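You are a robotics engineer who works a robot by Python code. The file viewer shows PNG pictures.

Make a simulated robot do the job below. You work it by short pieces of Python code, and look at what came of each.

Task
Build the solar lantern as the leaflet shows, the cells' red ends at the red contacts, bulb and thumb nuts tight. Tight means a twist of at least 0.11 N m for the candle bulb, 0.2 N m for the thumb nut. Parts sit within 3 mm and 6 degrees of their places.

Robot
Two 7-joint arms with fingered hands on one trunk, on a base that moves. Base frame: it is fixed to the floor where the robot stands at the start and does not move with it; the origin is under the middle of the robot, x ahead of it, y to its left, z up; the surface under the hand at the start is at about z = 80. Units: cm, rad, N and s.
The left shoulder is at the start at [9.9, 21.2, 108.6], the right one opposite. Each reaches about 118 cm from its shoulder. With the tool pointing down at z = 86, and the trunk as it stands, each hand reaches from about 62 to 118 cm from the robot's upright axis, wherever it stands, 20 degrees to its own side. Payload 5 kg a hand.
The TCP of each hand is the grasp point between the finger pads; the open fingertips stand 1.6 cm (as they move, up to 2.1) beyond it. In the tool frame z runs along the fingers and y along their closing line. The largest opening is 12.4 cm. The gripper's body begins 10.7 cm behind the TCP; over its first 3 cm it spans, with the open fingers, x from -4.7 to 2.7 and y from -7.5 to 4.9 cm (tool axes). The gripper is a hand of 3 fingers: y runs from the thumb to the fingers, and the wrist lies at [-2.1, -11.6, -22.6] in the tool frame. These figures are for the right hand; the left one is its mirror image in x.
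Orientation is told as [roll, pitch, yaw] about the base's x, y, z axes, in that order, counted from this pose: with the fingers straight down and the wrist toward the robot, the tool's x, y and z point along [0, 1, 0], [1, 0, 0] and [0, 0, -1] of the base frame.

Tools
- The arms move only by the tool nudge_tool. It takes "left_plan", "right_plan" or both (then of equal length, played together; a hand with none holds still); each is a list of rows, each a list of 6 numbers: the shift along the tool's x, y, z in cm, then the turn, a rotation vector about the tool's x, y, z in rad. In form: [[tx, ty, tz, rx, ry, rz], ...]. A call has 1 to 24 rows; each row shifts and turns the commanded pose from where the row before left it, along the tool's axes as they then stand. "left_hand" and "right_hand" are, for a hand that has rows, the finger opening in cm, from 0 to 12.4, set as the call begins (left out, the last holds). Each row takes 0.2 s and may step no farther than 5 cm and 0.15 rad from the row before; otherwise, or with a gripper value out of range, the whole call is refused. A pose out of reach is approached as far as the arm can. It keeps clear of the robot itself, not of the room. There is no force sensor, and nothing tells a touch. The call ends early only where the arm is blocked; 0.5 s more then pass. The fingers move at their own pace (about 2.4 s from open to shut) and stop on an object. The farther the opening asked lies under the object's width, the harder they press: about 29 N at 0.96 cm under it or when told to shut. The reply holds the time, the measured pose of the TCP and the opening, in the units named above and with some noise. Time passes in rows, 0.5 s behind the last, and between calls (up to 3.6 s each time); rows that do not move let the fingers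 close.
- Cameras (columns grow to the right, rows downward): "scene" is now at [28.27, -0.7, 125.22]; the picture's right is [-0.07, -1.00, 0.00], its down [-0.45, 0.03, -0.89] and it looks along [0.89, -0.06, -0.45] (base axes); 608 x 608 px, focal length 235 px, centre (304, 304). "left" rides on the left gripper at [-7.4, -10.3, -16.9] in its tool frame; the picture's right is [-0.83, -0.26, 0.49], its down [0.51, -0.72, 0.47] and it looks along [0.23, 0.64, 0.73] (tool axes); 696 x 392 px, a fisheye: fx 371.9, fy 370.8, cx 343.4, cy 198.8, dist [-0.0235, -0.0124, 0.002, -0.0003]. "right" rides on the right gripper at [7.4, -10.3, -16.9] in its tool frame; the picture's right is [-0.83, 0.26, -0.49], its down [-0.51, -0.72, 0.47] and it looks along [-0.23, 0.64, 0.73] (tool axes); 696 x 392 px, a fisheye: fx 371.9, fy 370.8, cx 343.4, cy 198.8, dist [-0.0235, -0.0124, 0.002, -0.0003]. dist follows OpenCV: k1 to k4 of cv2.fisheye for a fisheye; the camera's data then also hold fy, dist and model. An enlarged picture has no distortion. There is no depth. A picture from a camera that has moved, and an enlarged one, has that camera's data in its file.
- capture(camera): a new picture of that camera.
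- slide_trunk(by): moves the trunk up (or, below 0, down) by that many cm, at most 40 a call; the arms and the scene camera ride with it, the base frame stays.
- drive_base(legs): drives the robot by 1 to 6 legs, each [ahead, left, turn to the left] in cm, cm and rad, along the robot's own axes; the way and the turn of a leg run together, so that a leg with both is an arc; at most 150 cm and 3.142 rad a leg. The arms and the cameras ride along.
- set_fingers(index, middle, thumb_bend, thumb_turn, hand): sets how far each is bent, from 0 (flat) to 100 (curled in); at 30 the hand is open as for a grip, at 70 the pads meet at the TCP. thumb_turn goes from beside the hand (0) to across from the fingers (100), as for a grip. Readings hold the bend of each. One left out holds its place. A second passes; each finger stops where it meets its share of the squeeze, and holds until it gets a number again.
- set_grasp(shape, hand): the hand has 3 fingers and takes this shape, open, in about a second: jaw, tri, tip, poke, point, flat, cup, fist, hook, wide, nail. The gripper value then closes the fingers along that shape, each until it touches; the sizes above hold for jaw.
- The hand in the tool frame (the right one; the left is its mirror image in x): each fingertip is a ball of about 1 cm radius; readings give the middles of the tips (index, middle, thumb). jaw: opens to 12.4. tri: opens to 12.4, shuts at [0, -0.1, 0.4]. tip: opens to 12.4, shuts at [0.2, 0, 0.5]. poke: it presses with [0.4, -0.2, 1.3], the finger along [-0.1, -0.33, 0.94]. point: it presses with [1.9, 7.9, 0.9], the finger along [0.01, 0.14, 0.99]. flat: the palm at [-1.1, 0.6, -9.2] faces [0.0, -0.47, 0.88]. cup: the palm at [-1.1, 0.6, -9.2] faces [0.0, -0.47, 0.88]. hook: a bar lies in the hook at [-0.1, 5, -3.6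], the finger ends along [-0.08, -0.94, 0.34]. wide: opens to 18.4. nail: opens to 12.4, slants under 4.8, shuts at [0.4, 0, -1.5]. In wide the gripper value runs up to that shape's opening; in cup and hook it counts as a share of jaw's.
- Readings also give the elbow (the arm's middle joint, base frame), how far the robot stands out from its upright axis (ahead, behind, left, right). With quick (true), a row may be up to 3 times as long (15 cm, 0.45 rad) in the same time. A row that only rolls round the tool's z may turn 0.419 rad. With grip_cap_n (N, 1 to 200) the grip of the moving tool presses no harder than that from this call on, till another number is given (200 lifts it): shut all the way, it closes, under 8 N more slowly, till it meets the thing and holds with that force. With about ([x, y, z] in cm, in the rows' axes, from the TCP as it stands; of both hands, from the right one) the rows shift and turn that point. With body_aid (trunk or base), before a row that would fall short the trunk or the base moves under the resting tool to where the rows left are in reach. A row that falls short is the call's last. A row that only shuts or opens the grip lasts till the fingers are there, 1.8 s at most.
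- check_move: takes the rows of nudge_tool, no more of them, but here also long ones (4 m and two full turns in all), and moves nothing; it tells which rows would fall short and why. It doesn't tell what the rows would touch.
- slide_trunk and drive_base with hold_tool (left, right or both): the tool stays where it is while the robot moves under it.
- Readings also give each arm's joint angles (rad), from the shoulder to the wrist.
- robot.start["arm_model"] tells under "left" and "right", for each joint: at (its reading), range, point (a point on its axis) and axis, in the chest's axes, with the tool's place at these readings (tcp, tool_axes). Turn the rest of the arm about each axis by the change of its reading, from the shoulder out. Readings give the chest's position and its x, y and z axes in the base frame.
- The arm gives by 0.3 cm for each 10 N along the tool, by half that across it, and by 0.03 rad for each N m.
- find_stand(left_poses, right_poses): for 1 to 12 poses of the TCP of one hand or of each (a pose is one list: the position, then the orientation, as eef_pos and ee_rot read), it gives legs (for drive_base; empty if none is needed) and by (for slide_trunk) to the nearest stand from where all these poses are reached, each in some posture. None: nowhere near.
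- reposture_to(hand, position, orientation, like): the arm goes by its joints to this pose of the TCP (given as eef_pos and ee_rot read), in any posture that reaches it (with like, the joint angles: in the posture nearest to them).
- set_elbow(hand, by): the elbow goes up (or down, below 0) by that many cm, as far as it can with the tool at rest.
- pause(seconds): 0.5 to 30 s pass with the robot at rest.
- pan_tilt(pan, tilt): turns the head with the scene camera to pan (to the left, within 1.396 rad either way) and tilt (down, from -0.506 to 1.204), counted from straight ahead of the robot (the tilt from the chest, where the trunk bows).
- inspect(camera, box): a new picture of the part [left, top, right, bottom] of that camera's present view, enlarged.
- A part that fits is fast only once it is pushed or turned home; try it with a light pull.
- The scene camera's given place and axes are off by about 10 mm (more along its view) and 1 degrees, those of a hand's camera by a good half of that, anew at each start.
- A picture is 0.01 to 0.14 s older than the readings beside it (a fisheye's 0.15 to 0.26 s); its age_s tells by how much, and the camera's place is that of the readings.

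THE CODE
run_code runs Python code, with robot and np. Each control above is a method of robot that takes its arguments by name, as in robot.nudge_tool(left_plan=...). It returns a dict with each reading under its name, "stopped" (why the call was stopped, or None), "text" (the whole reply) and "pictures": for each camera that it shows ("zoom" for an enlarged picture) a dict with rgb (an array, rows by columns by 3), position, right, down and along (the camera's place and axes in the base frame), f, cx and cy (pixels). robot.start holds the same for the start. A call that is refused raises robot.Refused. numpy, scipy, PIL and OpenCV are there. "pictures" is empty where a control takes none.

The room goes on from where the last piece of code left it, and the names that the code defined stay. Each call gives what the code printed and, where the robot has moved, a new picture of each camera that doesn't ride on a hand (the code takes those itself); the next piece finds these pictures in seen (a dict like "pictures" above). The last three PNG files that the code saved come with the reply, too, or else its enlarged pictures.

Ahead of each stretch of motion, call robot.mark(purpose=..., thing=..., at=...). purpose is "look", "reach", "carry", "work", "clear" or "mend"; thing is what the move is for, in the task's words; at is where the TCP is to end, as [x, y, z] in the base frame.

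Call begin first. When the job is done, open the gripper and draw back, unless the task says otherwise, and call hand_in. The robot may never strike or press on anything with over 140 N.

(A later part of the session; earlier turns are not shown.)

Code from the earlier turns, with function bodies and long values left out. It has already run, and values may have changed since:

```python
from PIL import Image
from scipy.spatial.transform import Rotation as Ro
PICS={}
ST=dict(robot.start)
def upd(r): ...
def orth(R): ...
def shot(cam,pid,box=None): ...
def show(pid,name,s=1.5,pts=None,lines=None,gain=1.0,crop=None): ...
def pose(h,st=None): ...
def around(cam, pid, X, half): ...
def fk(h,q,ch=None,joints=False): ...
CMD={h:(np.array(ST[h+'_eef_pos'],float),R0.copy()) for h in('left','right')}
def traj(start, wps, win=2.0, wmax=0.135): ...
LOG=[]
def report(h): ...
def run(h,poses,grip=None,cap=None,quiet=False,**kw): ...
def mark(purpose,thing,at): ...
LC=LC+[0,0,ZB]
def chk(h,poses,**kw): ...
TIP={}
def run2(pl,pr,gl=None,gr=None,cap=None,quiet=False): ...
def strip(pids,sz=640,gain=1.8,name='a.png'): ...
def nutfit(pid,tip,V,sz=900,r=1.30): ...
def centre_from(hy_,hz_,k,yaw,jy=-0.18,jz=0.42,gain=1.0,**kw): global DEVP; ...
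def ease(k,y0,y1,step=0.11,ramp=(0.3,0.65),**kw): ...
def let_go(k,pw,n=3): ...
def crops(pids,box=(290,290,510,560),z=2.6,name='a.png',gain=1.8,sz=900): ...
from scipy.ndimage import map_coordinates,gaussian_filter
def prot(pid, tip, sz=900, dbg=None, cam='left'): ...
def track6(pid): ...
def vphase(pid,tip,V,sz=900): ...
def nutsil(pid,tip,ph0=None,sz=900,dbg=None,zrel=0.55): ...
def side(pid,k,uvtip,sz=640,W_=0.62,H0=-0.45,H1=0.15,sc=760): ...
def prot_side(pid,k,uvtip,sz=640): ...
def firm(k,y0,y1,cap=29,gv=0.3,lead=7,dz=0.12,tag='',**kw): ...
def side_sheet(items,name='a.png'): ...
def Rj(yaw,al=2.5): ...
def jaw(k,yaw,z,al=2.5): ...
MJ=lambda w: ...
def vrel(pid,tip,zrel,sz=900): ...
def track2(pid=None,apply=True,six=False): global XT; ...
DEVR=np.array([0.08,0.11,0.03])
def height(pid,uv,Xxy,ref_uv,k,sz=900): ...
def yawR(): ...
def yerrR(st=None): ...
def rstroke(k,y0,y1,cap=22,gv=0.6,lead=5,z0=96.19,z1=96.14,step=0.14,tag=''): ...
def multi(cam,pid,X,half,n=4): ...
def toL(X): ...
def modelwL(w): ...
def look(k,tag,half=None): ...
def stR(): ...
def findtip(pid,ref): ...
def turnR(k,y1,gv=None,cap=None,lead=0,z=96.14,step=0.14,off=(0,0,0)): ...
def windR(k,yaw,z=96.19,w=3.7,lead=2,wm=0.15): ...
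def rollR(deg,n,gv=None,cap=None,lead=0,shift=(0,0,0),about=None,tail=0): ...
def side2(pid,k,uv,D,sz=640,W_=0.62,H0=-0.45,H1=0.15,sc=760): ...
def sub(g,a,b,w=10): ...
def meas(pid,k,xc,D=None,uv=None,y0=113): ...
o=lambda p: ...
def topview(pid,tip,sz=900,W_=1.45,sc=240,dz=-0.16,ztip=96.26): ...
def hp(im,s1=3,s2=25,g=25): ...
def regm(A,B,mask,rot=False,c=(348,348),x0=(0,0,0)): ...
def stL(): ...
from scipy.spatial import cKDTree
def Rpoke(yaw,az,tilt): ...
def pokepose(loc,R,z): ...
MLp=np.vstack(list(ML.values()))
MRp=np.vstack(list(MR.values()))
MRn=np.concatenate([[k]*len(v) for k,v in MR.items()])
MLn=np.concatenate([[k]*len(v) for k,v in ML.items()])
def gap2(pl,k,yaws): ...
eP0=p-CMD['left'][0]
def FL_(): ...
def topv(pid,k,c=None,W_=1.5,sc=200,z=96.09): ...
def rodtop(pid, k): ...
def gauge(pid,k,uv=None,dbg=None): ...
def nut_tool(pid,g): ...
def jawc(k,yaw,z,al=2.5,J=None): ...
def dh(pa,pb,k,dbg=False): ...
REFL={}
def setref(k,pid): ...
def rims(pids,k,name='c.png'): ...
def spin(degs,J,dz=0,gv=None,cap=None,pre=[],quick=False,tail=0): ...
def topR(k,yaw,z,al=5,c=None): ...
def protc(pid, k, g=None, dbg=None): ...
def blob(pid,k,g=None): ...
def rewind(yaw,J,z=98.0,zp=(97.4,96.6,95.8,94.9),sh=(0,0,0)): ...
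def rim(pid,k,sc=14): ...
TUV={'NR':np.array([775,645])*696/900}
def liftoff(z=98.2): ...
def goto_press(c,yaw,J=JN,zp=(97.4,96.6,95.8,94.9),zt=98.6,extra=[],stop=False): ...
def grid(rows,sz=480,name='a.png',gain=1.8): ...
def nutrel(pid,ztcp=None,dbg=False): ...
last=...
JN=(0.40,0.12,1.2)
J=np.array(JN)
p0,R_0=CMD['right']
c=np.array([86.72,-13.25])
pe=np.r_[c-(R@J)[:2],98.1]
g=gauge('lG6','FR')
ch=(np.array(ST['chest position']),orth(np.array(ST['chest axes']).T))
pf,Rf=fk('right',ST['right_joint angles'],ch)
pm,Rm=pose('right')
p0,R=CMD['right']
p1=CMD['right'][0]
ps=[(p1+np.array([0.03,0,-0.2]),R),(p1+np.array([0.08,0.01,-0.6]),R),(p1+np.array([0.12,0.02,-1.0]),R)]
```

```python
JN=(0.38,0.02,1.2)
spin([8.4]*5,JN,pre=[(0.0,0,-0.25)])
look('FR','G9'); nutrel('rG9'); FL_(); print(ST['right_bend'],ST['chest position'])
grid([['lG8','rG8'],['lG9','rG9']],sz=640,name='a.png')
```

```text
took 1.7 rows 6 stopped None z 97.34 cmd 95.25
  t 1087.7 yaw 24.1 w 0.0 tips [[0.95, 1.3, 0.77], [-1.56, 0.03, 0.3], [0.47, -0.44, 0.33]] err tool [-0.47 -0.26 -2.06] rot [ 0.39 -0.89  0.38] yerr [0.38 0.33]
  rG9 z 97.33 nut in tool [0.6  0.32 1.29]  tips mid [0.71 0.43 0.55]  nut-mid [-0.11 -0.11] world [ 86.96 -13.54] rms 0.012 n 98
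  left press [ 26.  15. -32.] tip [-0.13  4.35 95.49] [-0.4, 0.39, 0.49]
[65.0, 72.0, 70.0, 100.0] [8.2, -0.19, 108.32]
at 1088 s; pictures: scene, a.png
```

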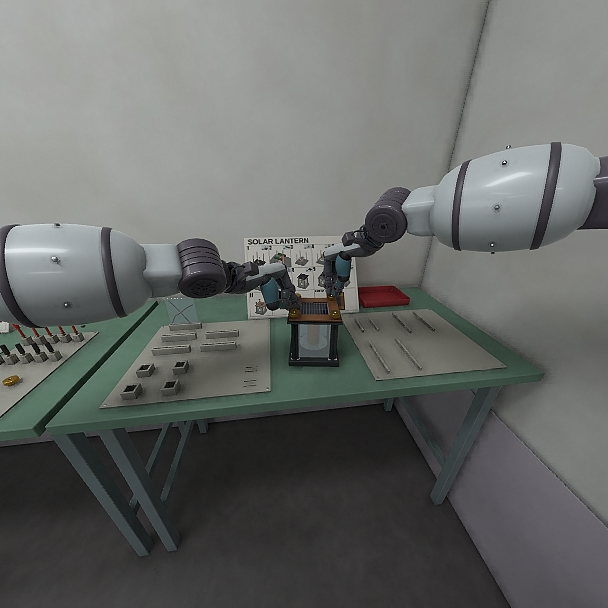

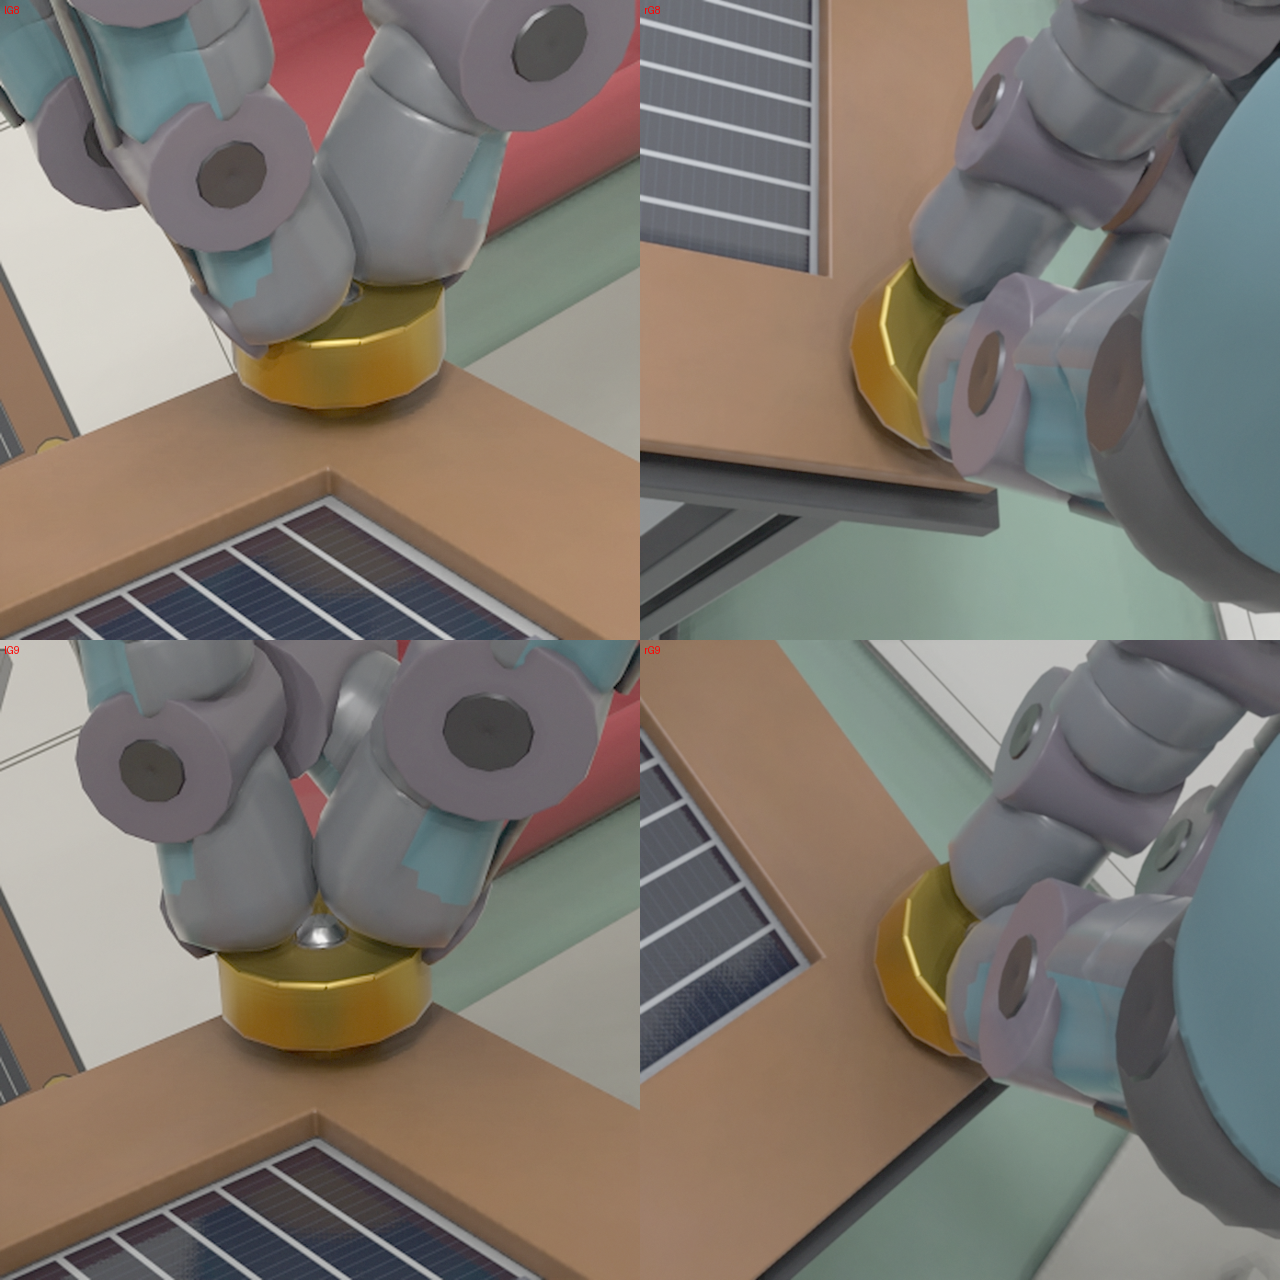

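```python
setref('FR','lG7'); print(REFL['FR'][1]); blob('lG7','FR',REFL['FR'][1])
TUV['FR']=np.array([338,487])*696/640
rims(['lG7','lG8','lG9'],'FR','c.png')
ims=[Image.fromarray((255*(PICS[p]['rgb']/255.)**(1/1.8)).astype(np.uint8)).crop((200,220,530,500)).resize((660,560),Image.BICUBIC) for p in ('lG7','lG8','lG9')]
Image.fromarray(np.hstack([np.array(i) for i in ims])).save('a.png')
```

```text
{'c': array([ 86.391, -13.549]), 'ph': np.float64(23.444880679195734), 'wph': np.float64(21.208907901014765), 'r': np.float64(1.2570392261481165), 'cot': np.float64(1.9470227022099504), 'vd': array([ 0.747, -0.665])}
  lG7 ph 23.4 cot 1.947 outline 0.1901  near r 0.355  blob 0.1798
   lG7 shift [ 0. -0.] 1.0 notches [(-25.1, np.float64(6.8)), (-14.1, np.float64(25.7)), (2.4, np.float64(0.7)), (12.1, np.float64(16.1)), (28.1, np.float64(3.7))]
   lG8 shift [-11.  -20.1] 0.98 notches [(-24.4, np.float64(5.8)), (-14.4, np.float64(26.1)), (11.6, np.float64(20.1))]
   lG9 shift [-25.2 -17.7] 0.98 notches [(-25.0, np.float64(13.2)), (-10.3, np.float64(2.0)), (0.7, np.float64(26.0)), (26.9, np.float64(14.2))]
at 1088 s; pictures: c.png, a.png
```

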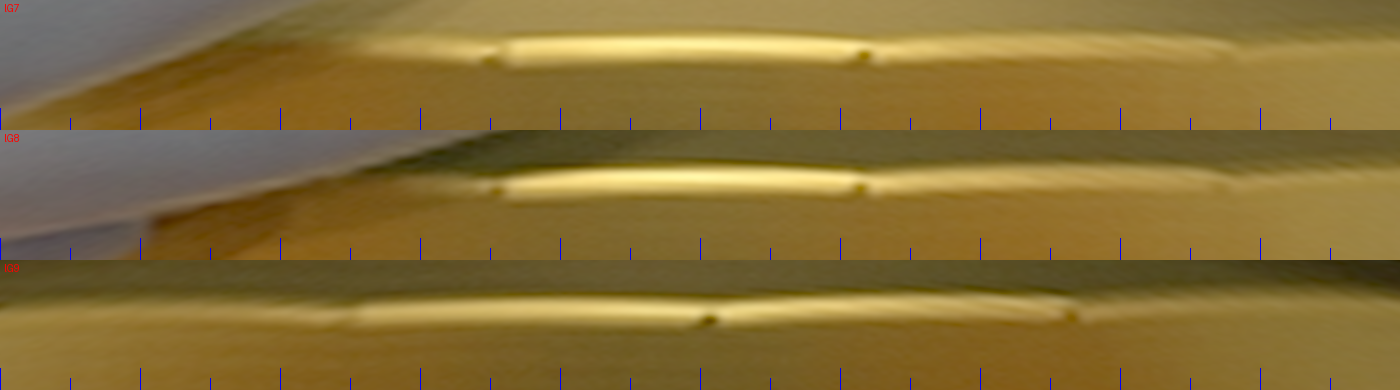

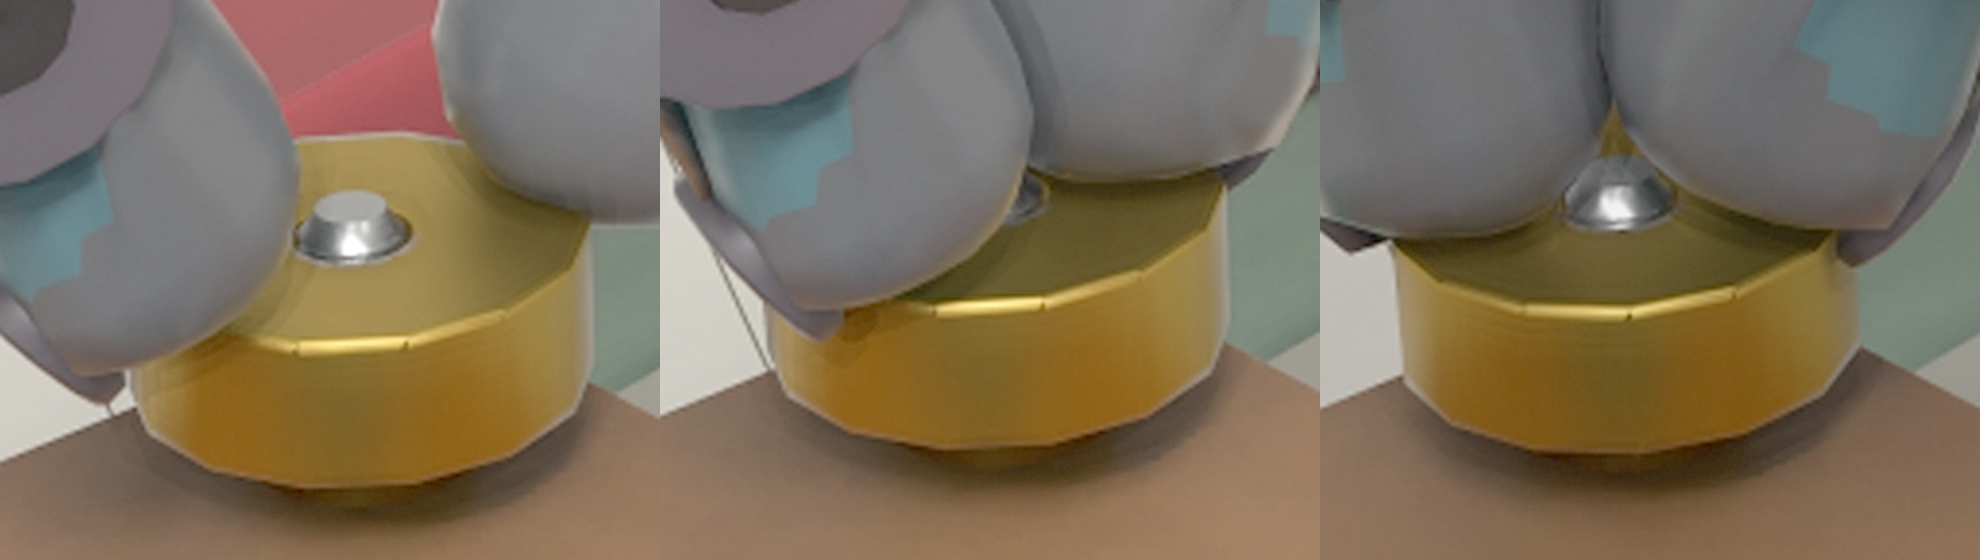

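```python
spin([7.5]*4,JN)
look('FR','GA'); nutrel('rGA'); FL_(); print(ST['right_bend'],ST['chest position'])
rims(['lG8','lG9','lGA'],'FR','c.png')
grid([['lG9','rG9'],['lGA','rGA']],sz=640,name='a.png')
```

```text
took 1.3 rows 4 stopped None z 97.43 cmd 95.25
  t 1089.0 yaw -5.9 w 0.0 tips [[0.87, 1.18, 0.71], [-1.48, 0.07, 0.26], [0.28, -0.58, 0.3]] err tool [-0.32 -0.03 -2.16] rot [ 0.23 -1.14  0.76] yerr [0.76 0.72]
  rGA z 97.35 nut in tool [0.74 0.25 1.3 ]  tips mid [0.57 0.3  0.5 ]  nut-mid [ 0.17 -0.05] world [ 86.88 -13.63] rms 0.012 n 82
  left press [ 23.   9. -40.] tip [-0.11  4.51 95.72] [-0.4, 0.39, 0.49]
[65.0, 72.0, 70.0, 100.0] [8.18, 0.0, 108.51]
   lG8 shift [-11.  -20.1] 0.98 notches [(-24.4, np.float64(5.8)), (-14.4, np.float64(26.1)), (11.6, np.float64(20.1))]
   lG9 shift [-25.2 -17.7] 0.98 notches [(-25.0, np.float64(13.2)), (-10.3, np.float64(2.0)), (0.7, np.float64(26.0)), (26.9, np.float64(14.2))]
   lGA shift [-36.3 -18. ] 0.97 notches [(-18.2, np.float64(22.4)), (7.9, np.float64(44.4))]
at 1089 s; pictures: scene, c.png, a.png
```

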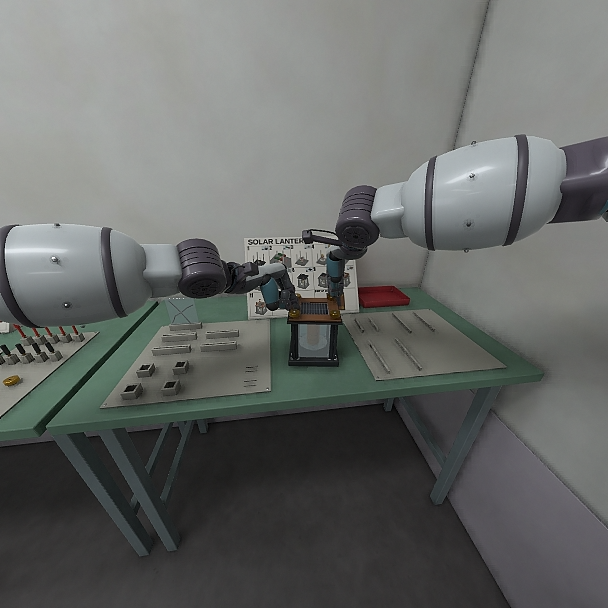

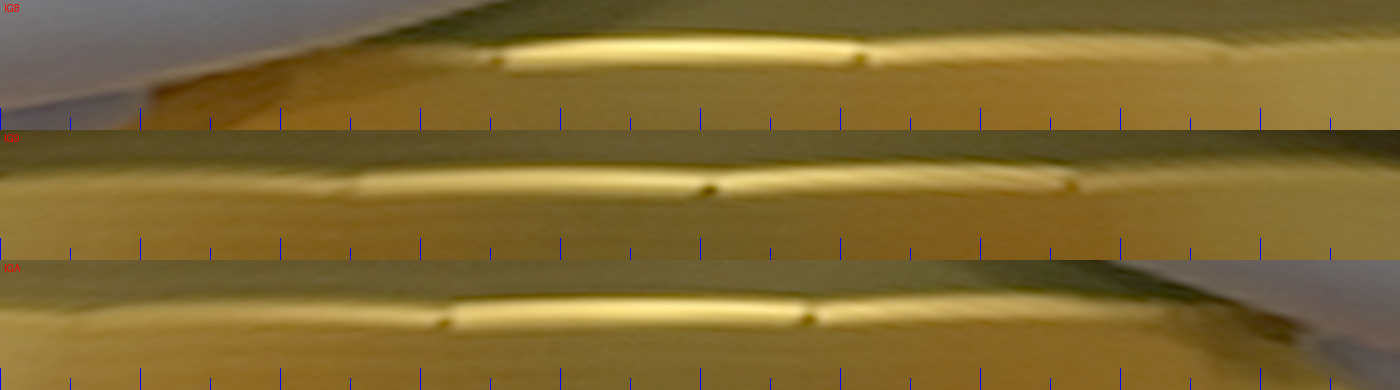

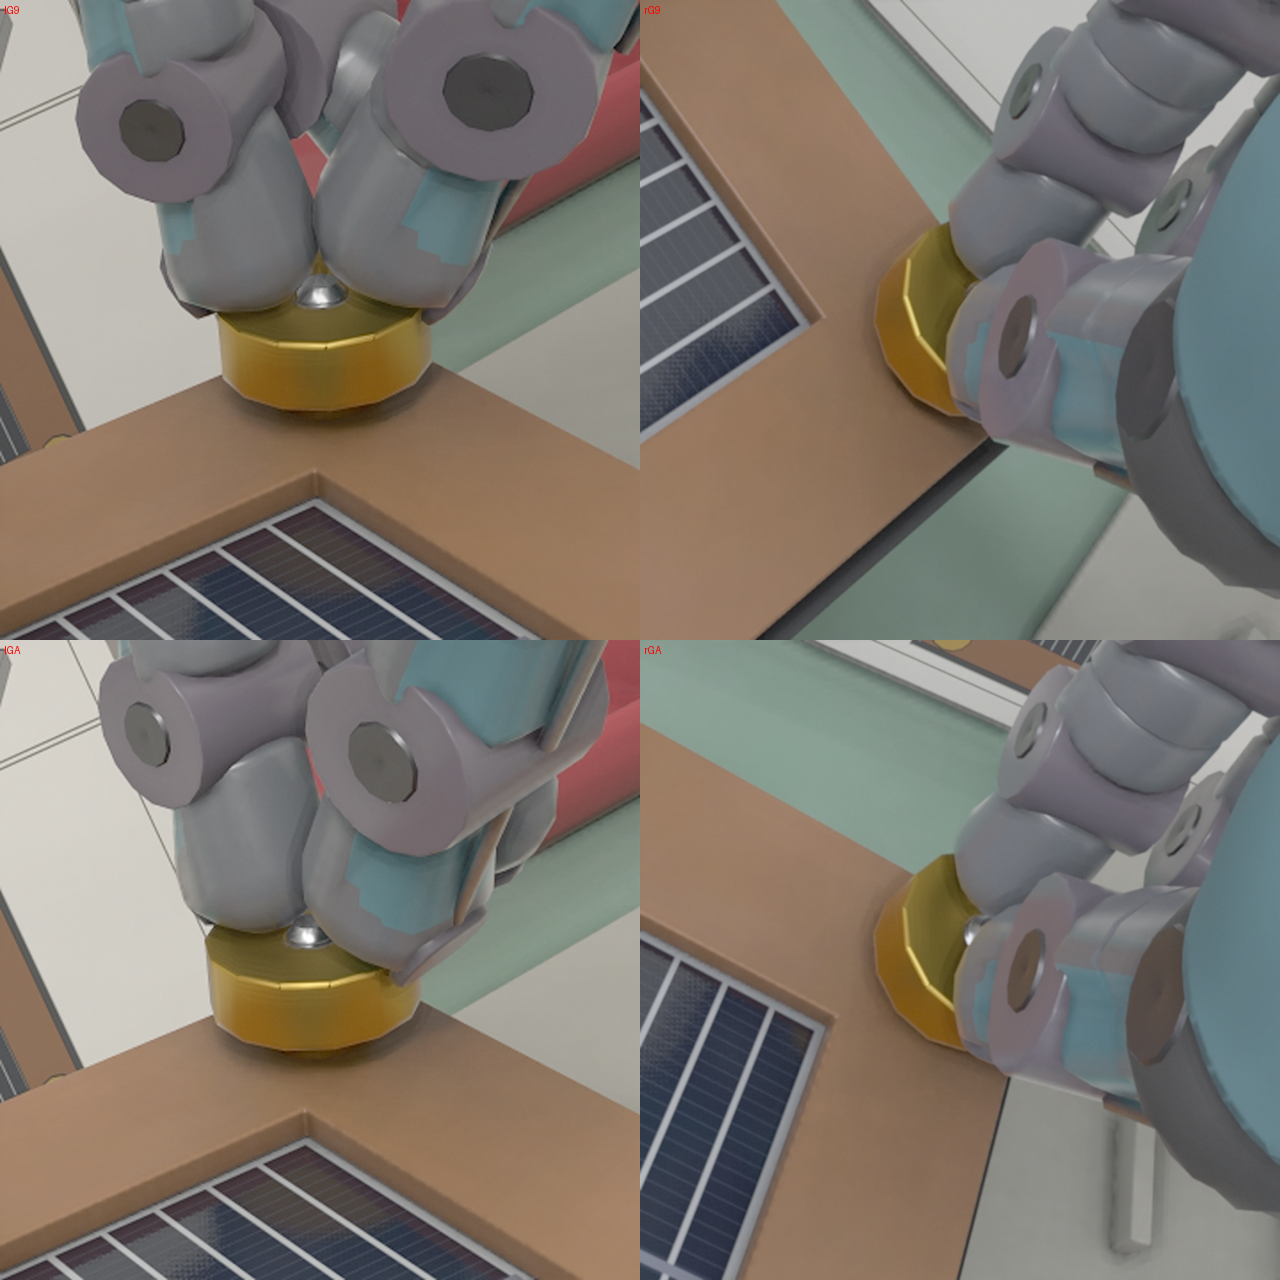

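```python
y0=yerrR(); p0,R_0=CMD['right']; ps=[(np.r_[p0[:2],z_],R_0) for z_ in (96.5,97.6,98.4)]
mark('clear','thumb nut',ps[-1][0]); run('right',ps,grip=1.0,quiet=True); stR(); FL_(); print('spring-back',(y0-yerrR()).round(2),'-> Nm',((y0-yerrR())/1.72).round(2)); print(ST['right_eef_pos'],CMD['right'][0],ST['chest position'])
look('FR','GB'); nutrel('rGB'); g=gauge('lGB','FR'); print(g); blob('lGB','FR',g)
rims(['lGA','lGB'],'FR','c.png'); strip(['lGB','rGB'],800,name='a.png')
```

```text
t 1090.1 yaw -5.9 w 0.94 tips [[0.83, 1.46, 0.52], [-1.62, 1.52, 0.48], [0.03, -1.56, 0.43]] err tool [-0.26 -0.08  0.12] rot [-0.24  0.06  0.15] yerr [0.15 0.22]
  left press [ 11.   2. -34.] tip [-0.13  4.75 95.6 ] [-0.37, 0.17, 0.38]
spring-back [0.61 0.5 ] -> Nm [0.36 0.29]
[86.72, -13.95, 98.31] [ 86.726 -13.933  98.4  ] [8.47, -0.05, 108.35]
  rGB z 98.25 nut in tool [ 0.4  -0.04  2.17]  tips mid [ 0.43 -0.05  0.48]  nut-mid [-0.03  0.01] world [ 86.95 -13.57] rms 0.012 n 76
{'c': array([ 86.813, -13.479]), 'ph': np.float64(20.387723617360876), 'wph': np.float64(18.151750839179908), 'r': np.float64(1.2577705819851237), 'cot': np.float64(1.9330100963552068), 'vd': array([ 0.752, -0.659])}
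  lGB ph 20.4 cot 1.933 outline 0.1524  near r 0.428  blob 0.1799
   lGA shift [-36.3 -18. ] 0.97 notches [(-18.2, np.float64(22.4)), (7.9, np.float64(44.4))]
   lGB shift [-28.3  -8.5] 0.96 notches [(-27.1, np.float64(2.5)), (-18.4, np.float64(26.0)), (8.0, np.float64(17.2))]
at 1090 s; pictures: scene, c.png, a.png
```

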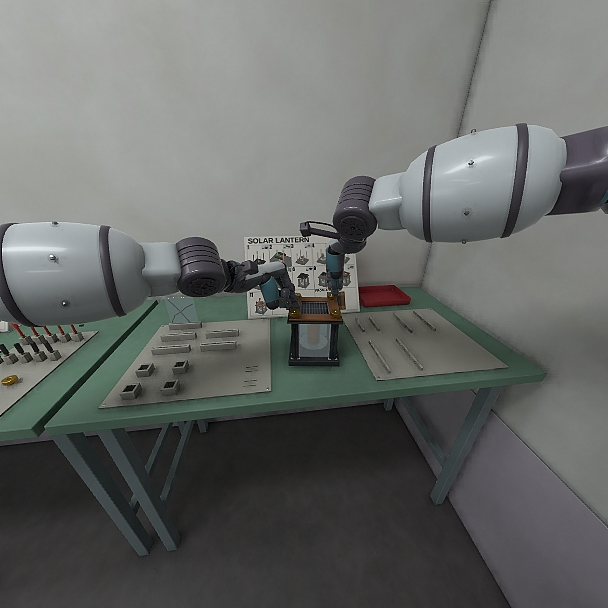

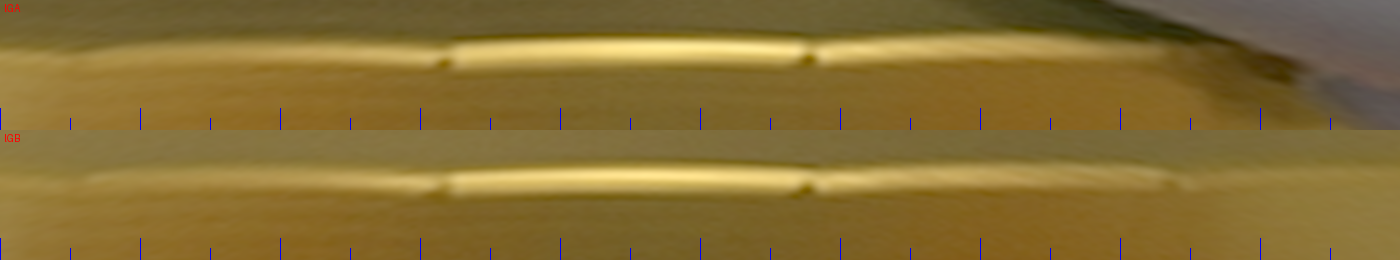

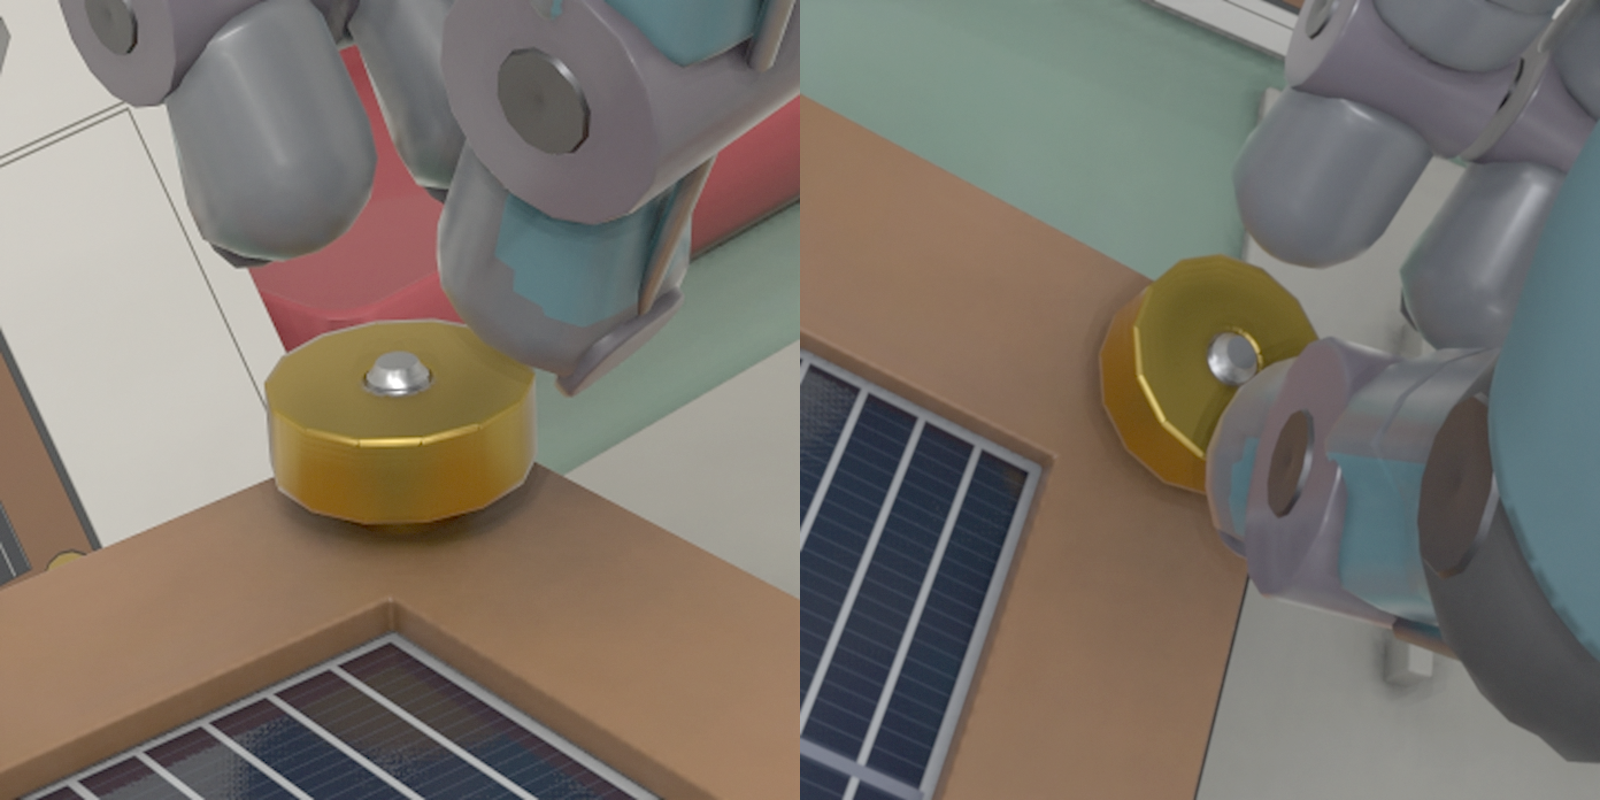

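```python
def blob2(pid,k,g=None,pr=True):
    g=dict(g or gauge(pid,k))
    for it in range(4):
        sc=300; im=topv(pid,k,g['c'],W_=0.9,sc=sc,z=96.06); n=im.shape[0]; c=np.array([n/2,n/2]); vi=-np.array([g['vd'][1],g['vd'][0]]); a0=np.arctan2(vi[1],vi[0])
        Y=gaussian_filter(im[...,0]-im[...,2],1.0); sm=lambda P:map_coordinates(Y,[P[...,1],P[...,0]],order=1)
        def edge(c0,ang,r0,r1):
            rs=np.arange(r0*sc,r1*sc,0.5); an=a0+np.radians(ang); U=np.c_[np.cos(an),np.sin(an)]; pr=sm(c0+U[:,None]*rs[None,:,None]); lo=pr[:,:6].mean(); hi=pr[:,-6:].mean(1,keepdims=True)
            return rs[0]+0.5*((hi-pr)/(hi-lo)).sum(1),U
        ct=c+vi*0.2*g['cot']*sc; r,U=edge(ct,np.arange(-40,41,4),0.1,0.31); t=((r-0.198*sc)/(U@vi)).mean()+0.2*g['cot']*sc
        cr=c+vi*0.03*g['cot']*sc; r,U=edge(cr,180+np.arange(-40,41,4),0.25,0.48); nr=(r/sc).mean()
        b=(t/sc+nr-0.375)/g['cot']-0.03
        g['c']=g['c']-g['vd']*(nr-0.362)
    if pr: print('  %s ph %.1f cot %.3f near r %.3f  blob %.4f'%(pid,g['ph'],g['cot'],nr,b))
    return b
for p in ['lZE','lZG','lF0','lF5','lq1','lG0','lG6','lG7','lGB']: 
    try: blob2(p,'FR')
    except Exception as e: print(p,e)
for i in range(2):
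    around('left','lGB%d'%i,np.array([86.8,-13.5,95.9]),30+4*i); blob2('lGB%d'%i,'FR')
for p in ['lN0','lN9','lNE','lNH','lNq']: blob2(p,'NR')
ims=[]
for p,k in (('lF0','FR'),('lq1','FR'),('lG7','FR'),('lGB','FR')):
    u=rodtop(p,k); ims.append(np.array(Image.fromarray((255*(PICS[p]['rgb']/255.)**(1/1.8)).astype(np.uint8)).crop((int(u[0])-48,int(u[1])-40,int(u[0])+48,int(u[1])+40)).resize((480,400),Image.BICUBIC)))
Image.fromarray(np.hstack(ims)).save('a.png')
```

```text
lZE ph 20.2 cot 1.869 near r 0.362  blob 0.1895
  lZG ph 19.6 cot 1.870 near r 0.362  blob 0.1927
  lF0 ph 16.5 cot 1.872 near r 0.362  blob 0.1891
  lF5 ph 19.1 cot 1.875 near r 0.362  blob 0.1824
  lq1 ph 17.9 cot 1.875 near r 0.362  blob 0.1816
  lG0 ph 18.8 cot 1.876 near r 0.362  blob 0.1829
  lG6 ph 23.2 cot 1.946 near r 0.362  blob 0.1847
  lG7 ph 23.4 cot 1.947 near r 0.362  blob 0.1793
  lGB ph 20.4 cot 1.933 near r 0.363  blob 0.1917
  lGB0 ph 20.3 cot 1.933 near r 0.363  blob 0.1905
  lGB1 ph 20.8 cot 1.933 near r 0.363  blob 0.1909
  lN0 ph 7.6 cot 1.384 near r 0.362  blob 0.1759
  lN9 ph 6.9 cot 1.380 near r 0.362  blob 0.1819
  lNE ph 14.4 cot 1.375 near r 0.362  blob 0.1869
  lNH ph 14.4 cot 1.379 near r 0.362  blob 0.1996
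  lNq ph 15.5 cot 1.379 near r 0.362  blob 0.2015
at 1090 s; pictures: a.png
```

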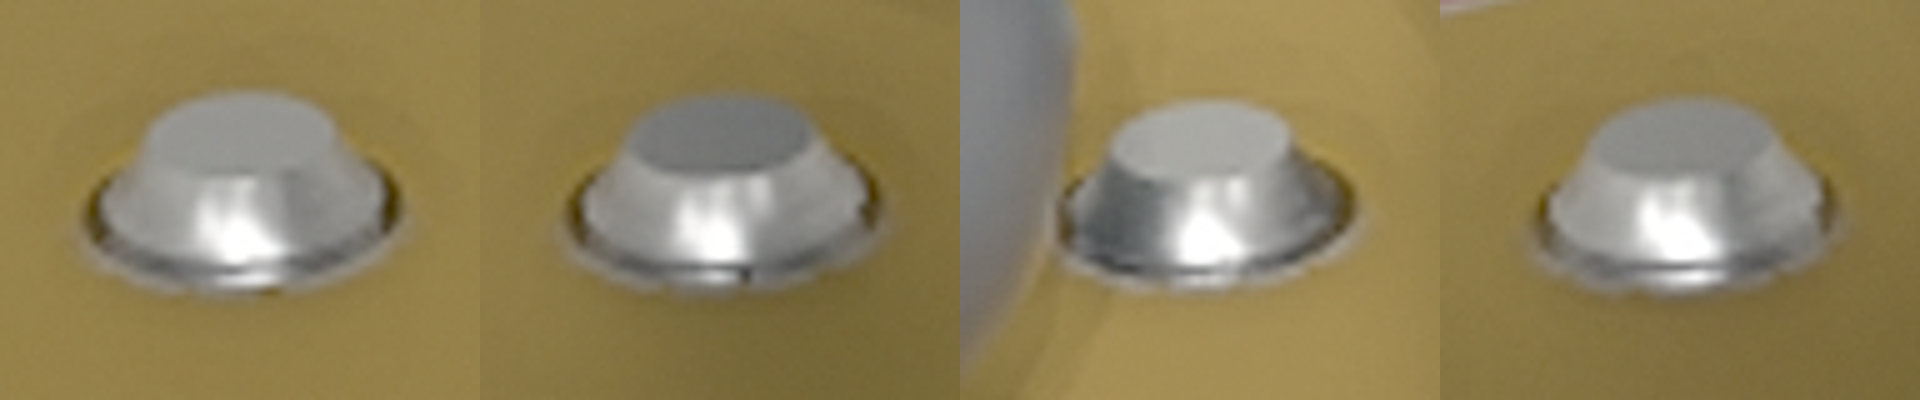

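```python
TIP['FR'][:2]=[86.8,-13.47]; TIP['NR'][:2]=[76.85,-12.6]; TIP['NL'][:2]=[77.7,-2.6]; TIP['FL'][:2]=[87.65,-3.5]
for k,hf in (('FR',34),('NR',36),('NL',60)):
    around('left','lP'+k,np.array([*TIP[k][:2],95.9]),hf); g=gauge('lP'+k,k); print(k,g['c'],g['r']); blob2('lP'+k,k,g)
shot('right','rP'); shot('left','lP'); 
show('rP','a.png',s=2,gain=1.8,pts={k:TIP[k] for k in TIP}); show('lP','b.png',s=2,gain=1.8,pts={k:TIP[k] for k in TIP})
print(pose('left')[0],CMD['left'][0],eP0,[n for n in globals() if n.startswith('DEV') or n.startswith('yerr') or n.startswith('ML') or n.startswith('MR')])
```

```text
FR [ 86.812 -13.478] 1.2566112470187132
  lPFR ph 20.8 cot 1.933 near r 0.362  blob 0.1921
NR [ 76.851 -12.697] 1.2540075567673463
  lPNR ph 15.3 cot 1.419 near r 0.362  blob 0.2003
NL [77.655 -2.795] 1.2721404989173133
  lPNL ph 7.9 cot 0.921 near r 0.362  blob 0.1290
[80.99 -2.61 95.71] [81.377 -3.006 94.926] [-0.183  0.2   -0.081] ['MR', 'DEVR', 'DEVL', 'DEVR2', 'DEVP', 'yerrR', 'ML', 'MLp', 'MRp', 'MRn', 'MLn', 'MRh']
at 1090 s; pictures: a.png, b.png
```

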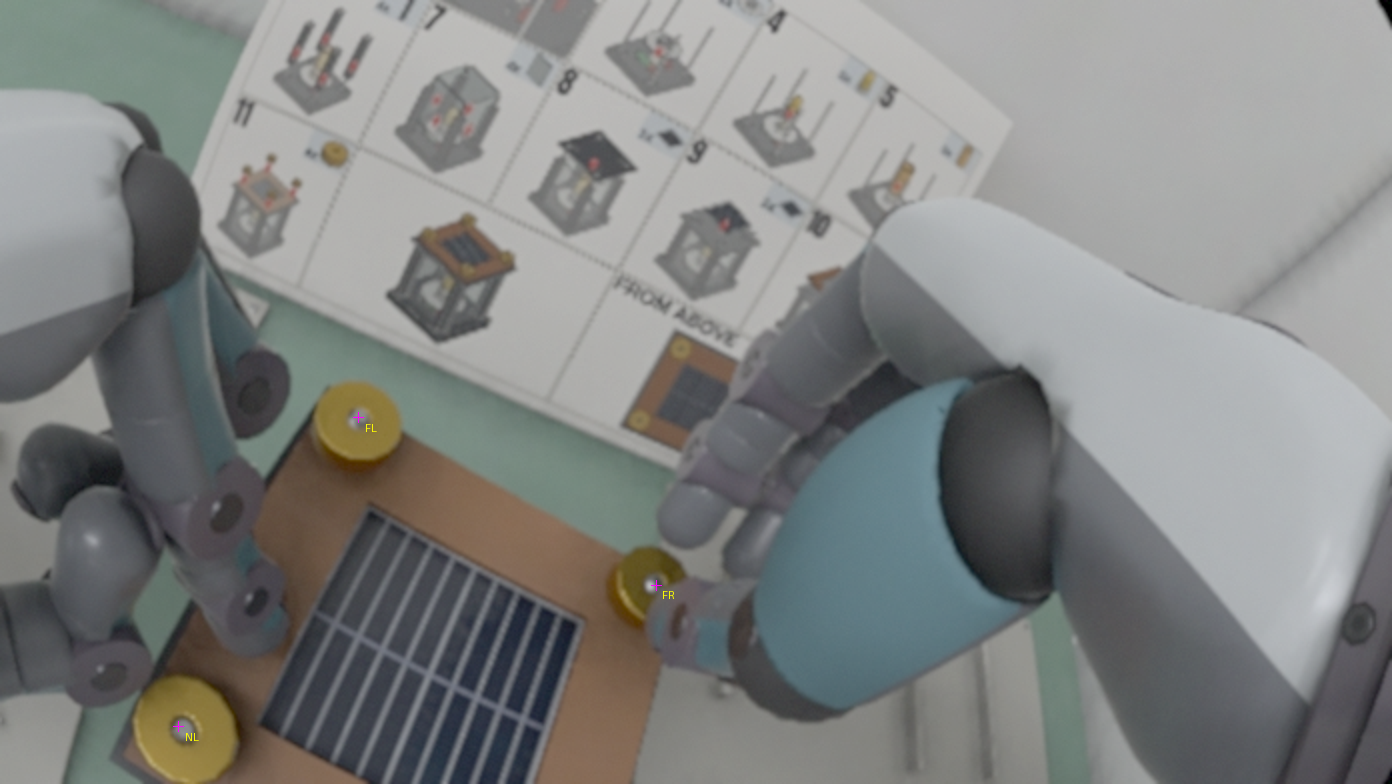

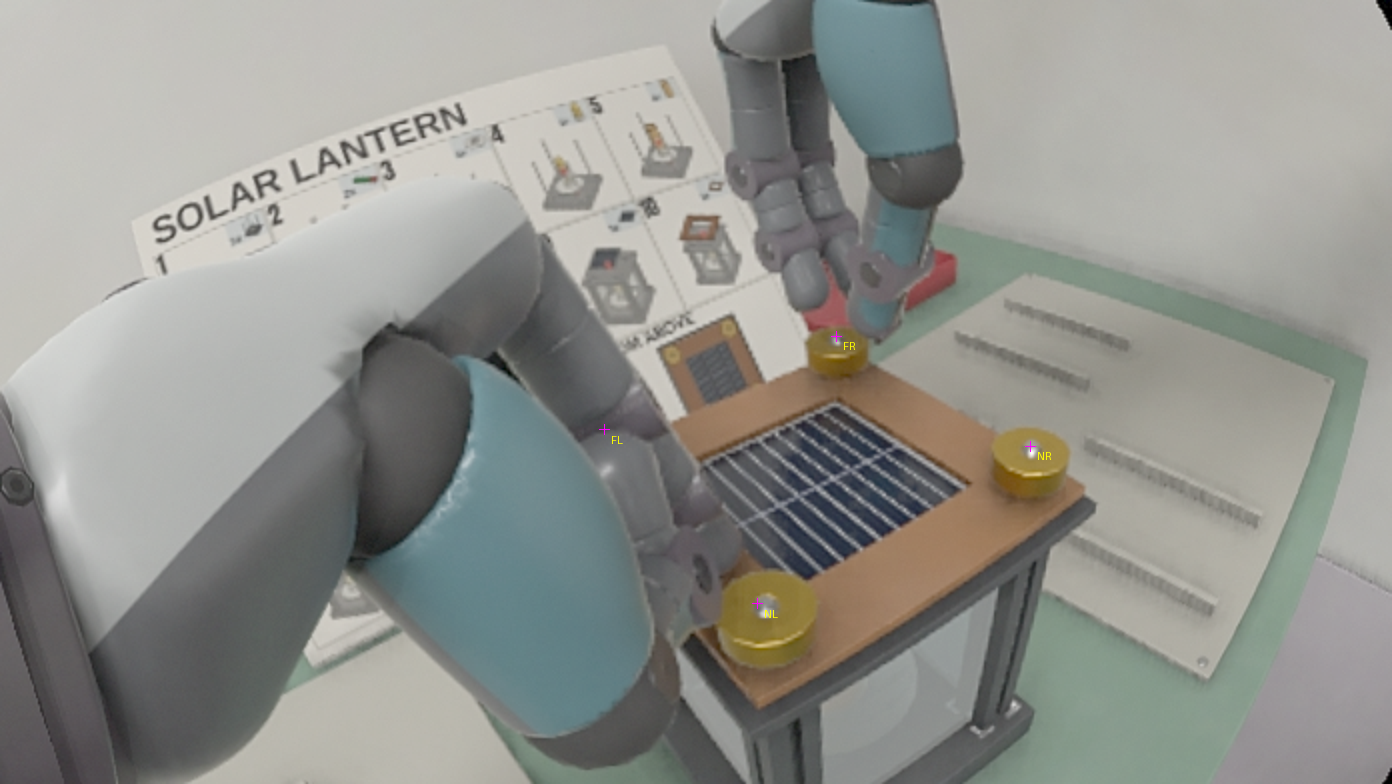

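```python
LY=np.radians(-4.5); LC[:2]=[82.23,-8.1]
def toW(x,y,z): c,s=np.cos(LY),np.sin(LY); return np.array([LC[0]+c*x-s*y,LC[1]+s*x+c*y,z])
for k,(x,y) in dict(NL=(-5,5),NR=(-5,-5),FL=(5,5),FR=(5,-5)).items(): TIP[k]=toW(x,y,96.26)
print(TIP, set(MLn), set(MRn), MLp.min(0),MLp.max(0),MRp.min(0),MRp.max(0))
RPr=Rpoke(18,73,32); PPr=toW(0.6,-4.96,94.95)
JL=np.array([-0.40,0.0,1.2])
def Lp(k,yaw,z,J=JL,c=None):
    R=Rj(yaw,5); c=TIP[k][:2] if c is None else np.array(c); return np.r_[c-(R@J)[:2],z],R
mir=np.array([-1,1,1.]); ALj=MRp*mir; ARp=MLp*mir
T=cKDTree(PPr+np.array([0,0,0.7])+ARp@RPr.T)
for k in('FL','NL'):
    print(k,[(y,round(float(T.query(Lp(k,y,97.3)[0]+ALj@Lp(k,y,97.3)[1].T)[0].min()),1)) for y in (15,5,0,-8,-20,-40,-60,-80)])
pl0=CMD['left'][0]; Rl0=CMD['left'][1]
plh,Rlh=Lp('FL',-6,101.0)
psl=traj(CMD['left'],[(pl0+np.array([0,0.6,3.2]),Rl0,1.6),(plh,Rlh,2.5)],win=2)
pr0,Rr0=CMD['right']; prh=PPr+np.array([0,-0.6,5.0])
psr=traj(CMD['right'],[(pr0+np.array([-0.3,0,1.6]),Rr0,1.2),(prh,RPr,2.0)],win=2)
print(len(psl),len(psr))
chk('right',psr+[(PPr+np.array([0,0,2.5]),RPr),(PPr,RPr)])
chk('left',psl+[Lp('FL',-6,97.3)]+[Lp('FL',y,97.3) for y in (-20,-35,-50,-65,-80)]+[Lp('NL',-6,98.3)]+[Lp('NL',y,97.3) for y in (-20,-35,-50,-65,-80)])
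```

```text
{'NL': array([77.638, -2.723, 96.26 ]), 'NR': array([ 76.853, -12.692,  96.26 ]), 'FL': array([87.607, -3.508, 96.26 ]), 'FR': array([ 86.822, -13.477,  96.26 ])} {np.str_('wrist'), np.str_('itip'), np.str_('mid'), np.str_('iprox'), np.str_('cam'), np.str_('tbase'), np.str_('idist'), np.str_('ttip'), np.str_('palm'), np.str_('tdist')} {np.str_('wrist'), np.str_('itip'), np.str_('mid'), np.str_('iprox'), np.str_('cam'), np.str_('tbase'), np.str_('idist'), np.str_('ttip'), np.str_('palm'), np.str_('tdist')} [-10.363 -17.526 -28.56 ] [8.064 5.12  1.531] [ -8.064 -17.526 -28.56 ] [10.363  5.32   1.531]
FL [(15, 4.4), (5, 6.0), (0, 6.2), (-8, 6.9), (-20, 7.7), (-40, 6.6), (-60, 5.1), (-80, 4.4)]
NL [(15, 1.1), (5, 2.6), (0, 3.8), (-8, 5.6), (-20, 6.7), (-40, 6.3), (-60, 6.3), (-80, 6.0)]
9 9
every row is in reach
right fingertips at the last pose, as now bent (base frame): [[83.6, -11.9, 95.2], [84.4, -13.9, 94.2], [81.0, -13.3, 94.0]]
every row is in reach
left fingertips at the last pose, as now bent (base frame): [[77.5, -2.7, 97.2], [78.9, -1.2, 103.2], [76.8, -1.7, 102.5]]
at 1090 s; pictures: scene
```

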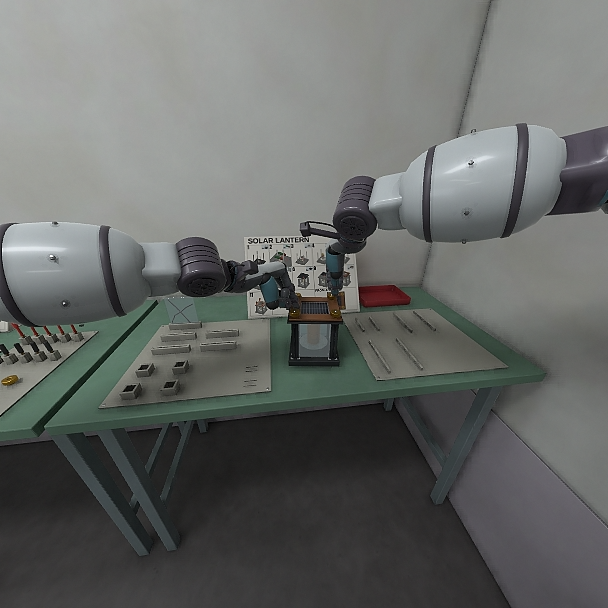

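```python
def gaps(psl,psr,Al=ALj,Ar=MRp):
    n=max(len(psl),len(psr)); out=[]
    for i in range(n):
        a=psl[min(i,len(psl)-1)]; b=psr[min(i,len(psr)-1)]
        out.append(round(float(cKDTree(b[0]+Ar@b[1].T).query(a[0]+Al@a[1].T)[0].min()),1))
    return out
psl=traj(CMD['left'],[(pl0+np.array([0,0.8,4.2]),Rl0,1.2),(plh,Rlh,2.5)],win=2)
psr=traj(CMD['right'],[(pr0+np.array([-0.5,-0.2,1.4]),None,1.4),(prh,RPr,2.2)],win=2)
print(len(psl),len(psr),gaps(psl,psr,np.vstack([ALj,MLp]),np.vstack([MRp,ARp])))
for (p,R) in psl: print((p+R@np.array([-0.37,0.17,0.38])).round(1),end=' ')
print()
for (p,R) in psr: print(min((p+R@np.array(t))[2] for t in ST['right_fingertips']).round(1),end=' ')
```

```text
11 9 [6.8, 7.1, 7.5, 7.7, 7.3, 6.6, 6.2, 6.4, 6.9, 7.1, 7.0]
[81.4 -3.5 95.1] [81.4 -3.3 95.9] [81.4 -3.1 97. ] [81.4 -2.9 98. ] [81.8 -2.8 98.9] [82.7 -2.9 99.4] [84.  -3.1 99.7] [ 85.2  -3.2 100. ] [ 86.5  -3.4 100.3] [ 87.4  -3.5 100.6] [ 87.7  -3.5 100.6] 
98.1 98.8 99.2 99.2 99.2 99.2 99.1 99.1 99.1
at 1090 s; pictures: none, as the robot has not moved
```

```python
mark('reach','thumb nut',plh); run2(psl,psr,quiet=True)
upd(robot.set_grasp(shape='poke',hand='right')); upd(robot.set_grasp(shape='jaw',hand='left'))
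report('left'); report('right'); print(ST['right_fingertips'],ST['left_fingertips'],ST['right_shape'],ST['left_shape'],ST['right_width'])
shot('right','rP2'); around('right','rP2z',np.array([82.2,-8,95]),120); around('scene','sP2',np.array([82,-8,95]),70)
show('rP2','a.png',s=2,gain=1.8,pts={k:TIP[k] for k in TIP}); strip(['rP2z','sP2'],800,name='b.png')
```

```text
left t 1095.9 pos [ 87.4   -2.69 101.33] err [-0.145  0.409  0.33 ] rot err(deg) [-0.337 -0.528  1.046] w 11.29 stopped None
right t 1095.9 pos [ 82.35 -13.79  99.87] err [-0.089 -0.098 -0.08 ] rot err(deg) [-0.496  0.163  0.138] w 0.02 stopped None
[[0.51, 0.14, 0.43], [-1.33, -0.38, -5.59], [0.86, -0.37, -4.96]] [[-0.8, 6.88, 0.49], [1.6, 6.32, 0.45], [0.04, -6.77, 0.32]] poke jaw 0.02
at 1096 s; pictures: scene, a.png, b.png
```

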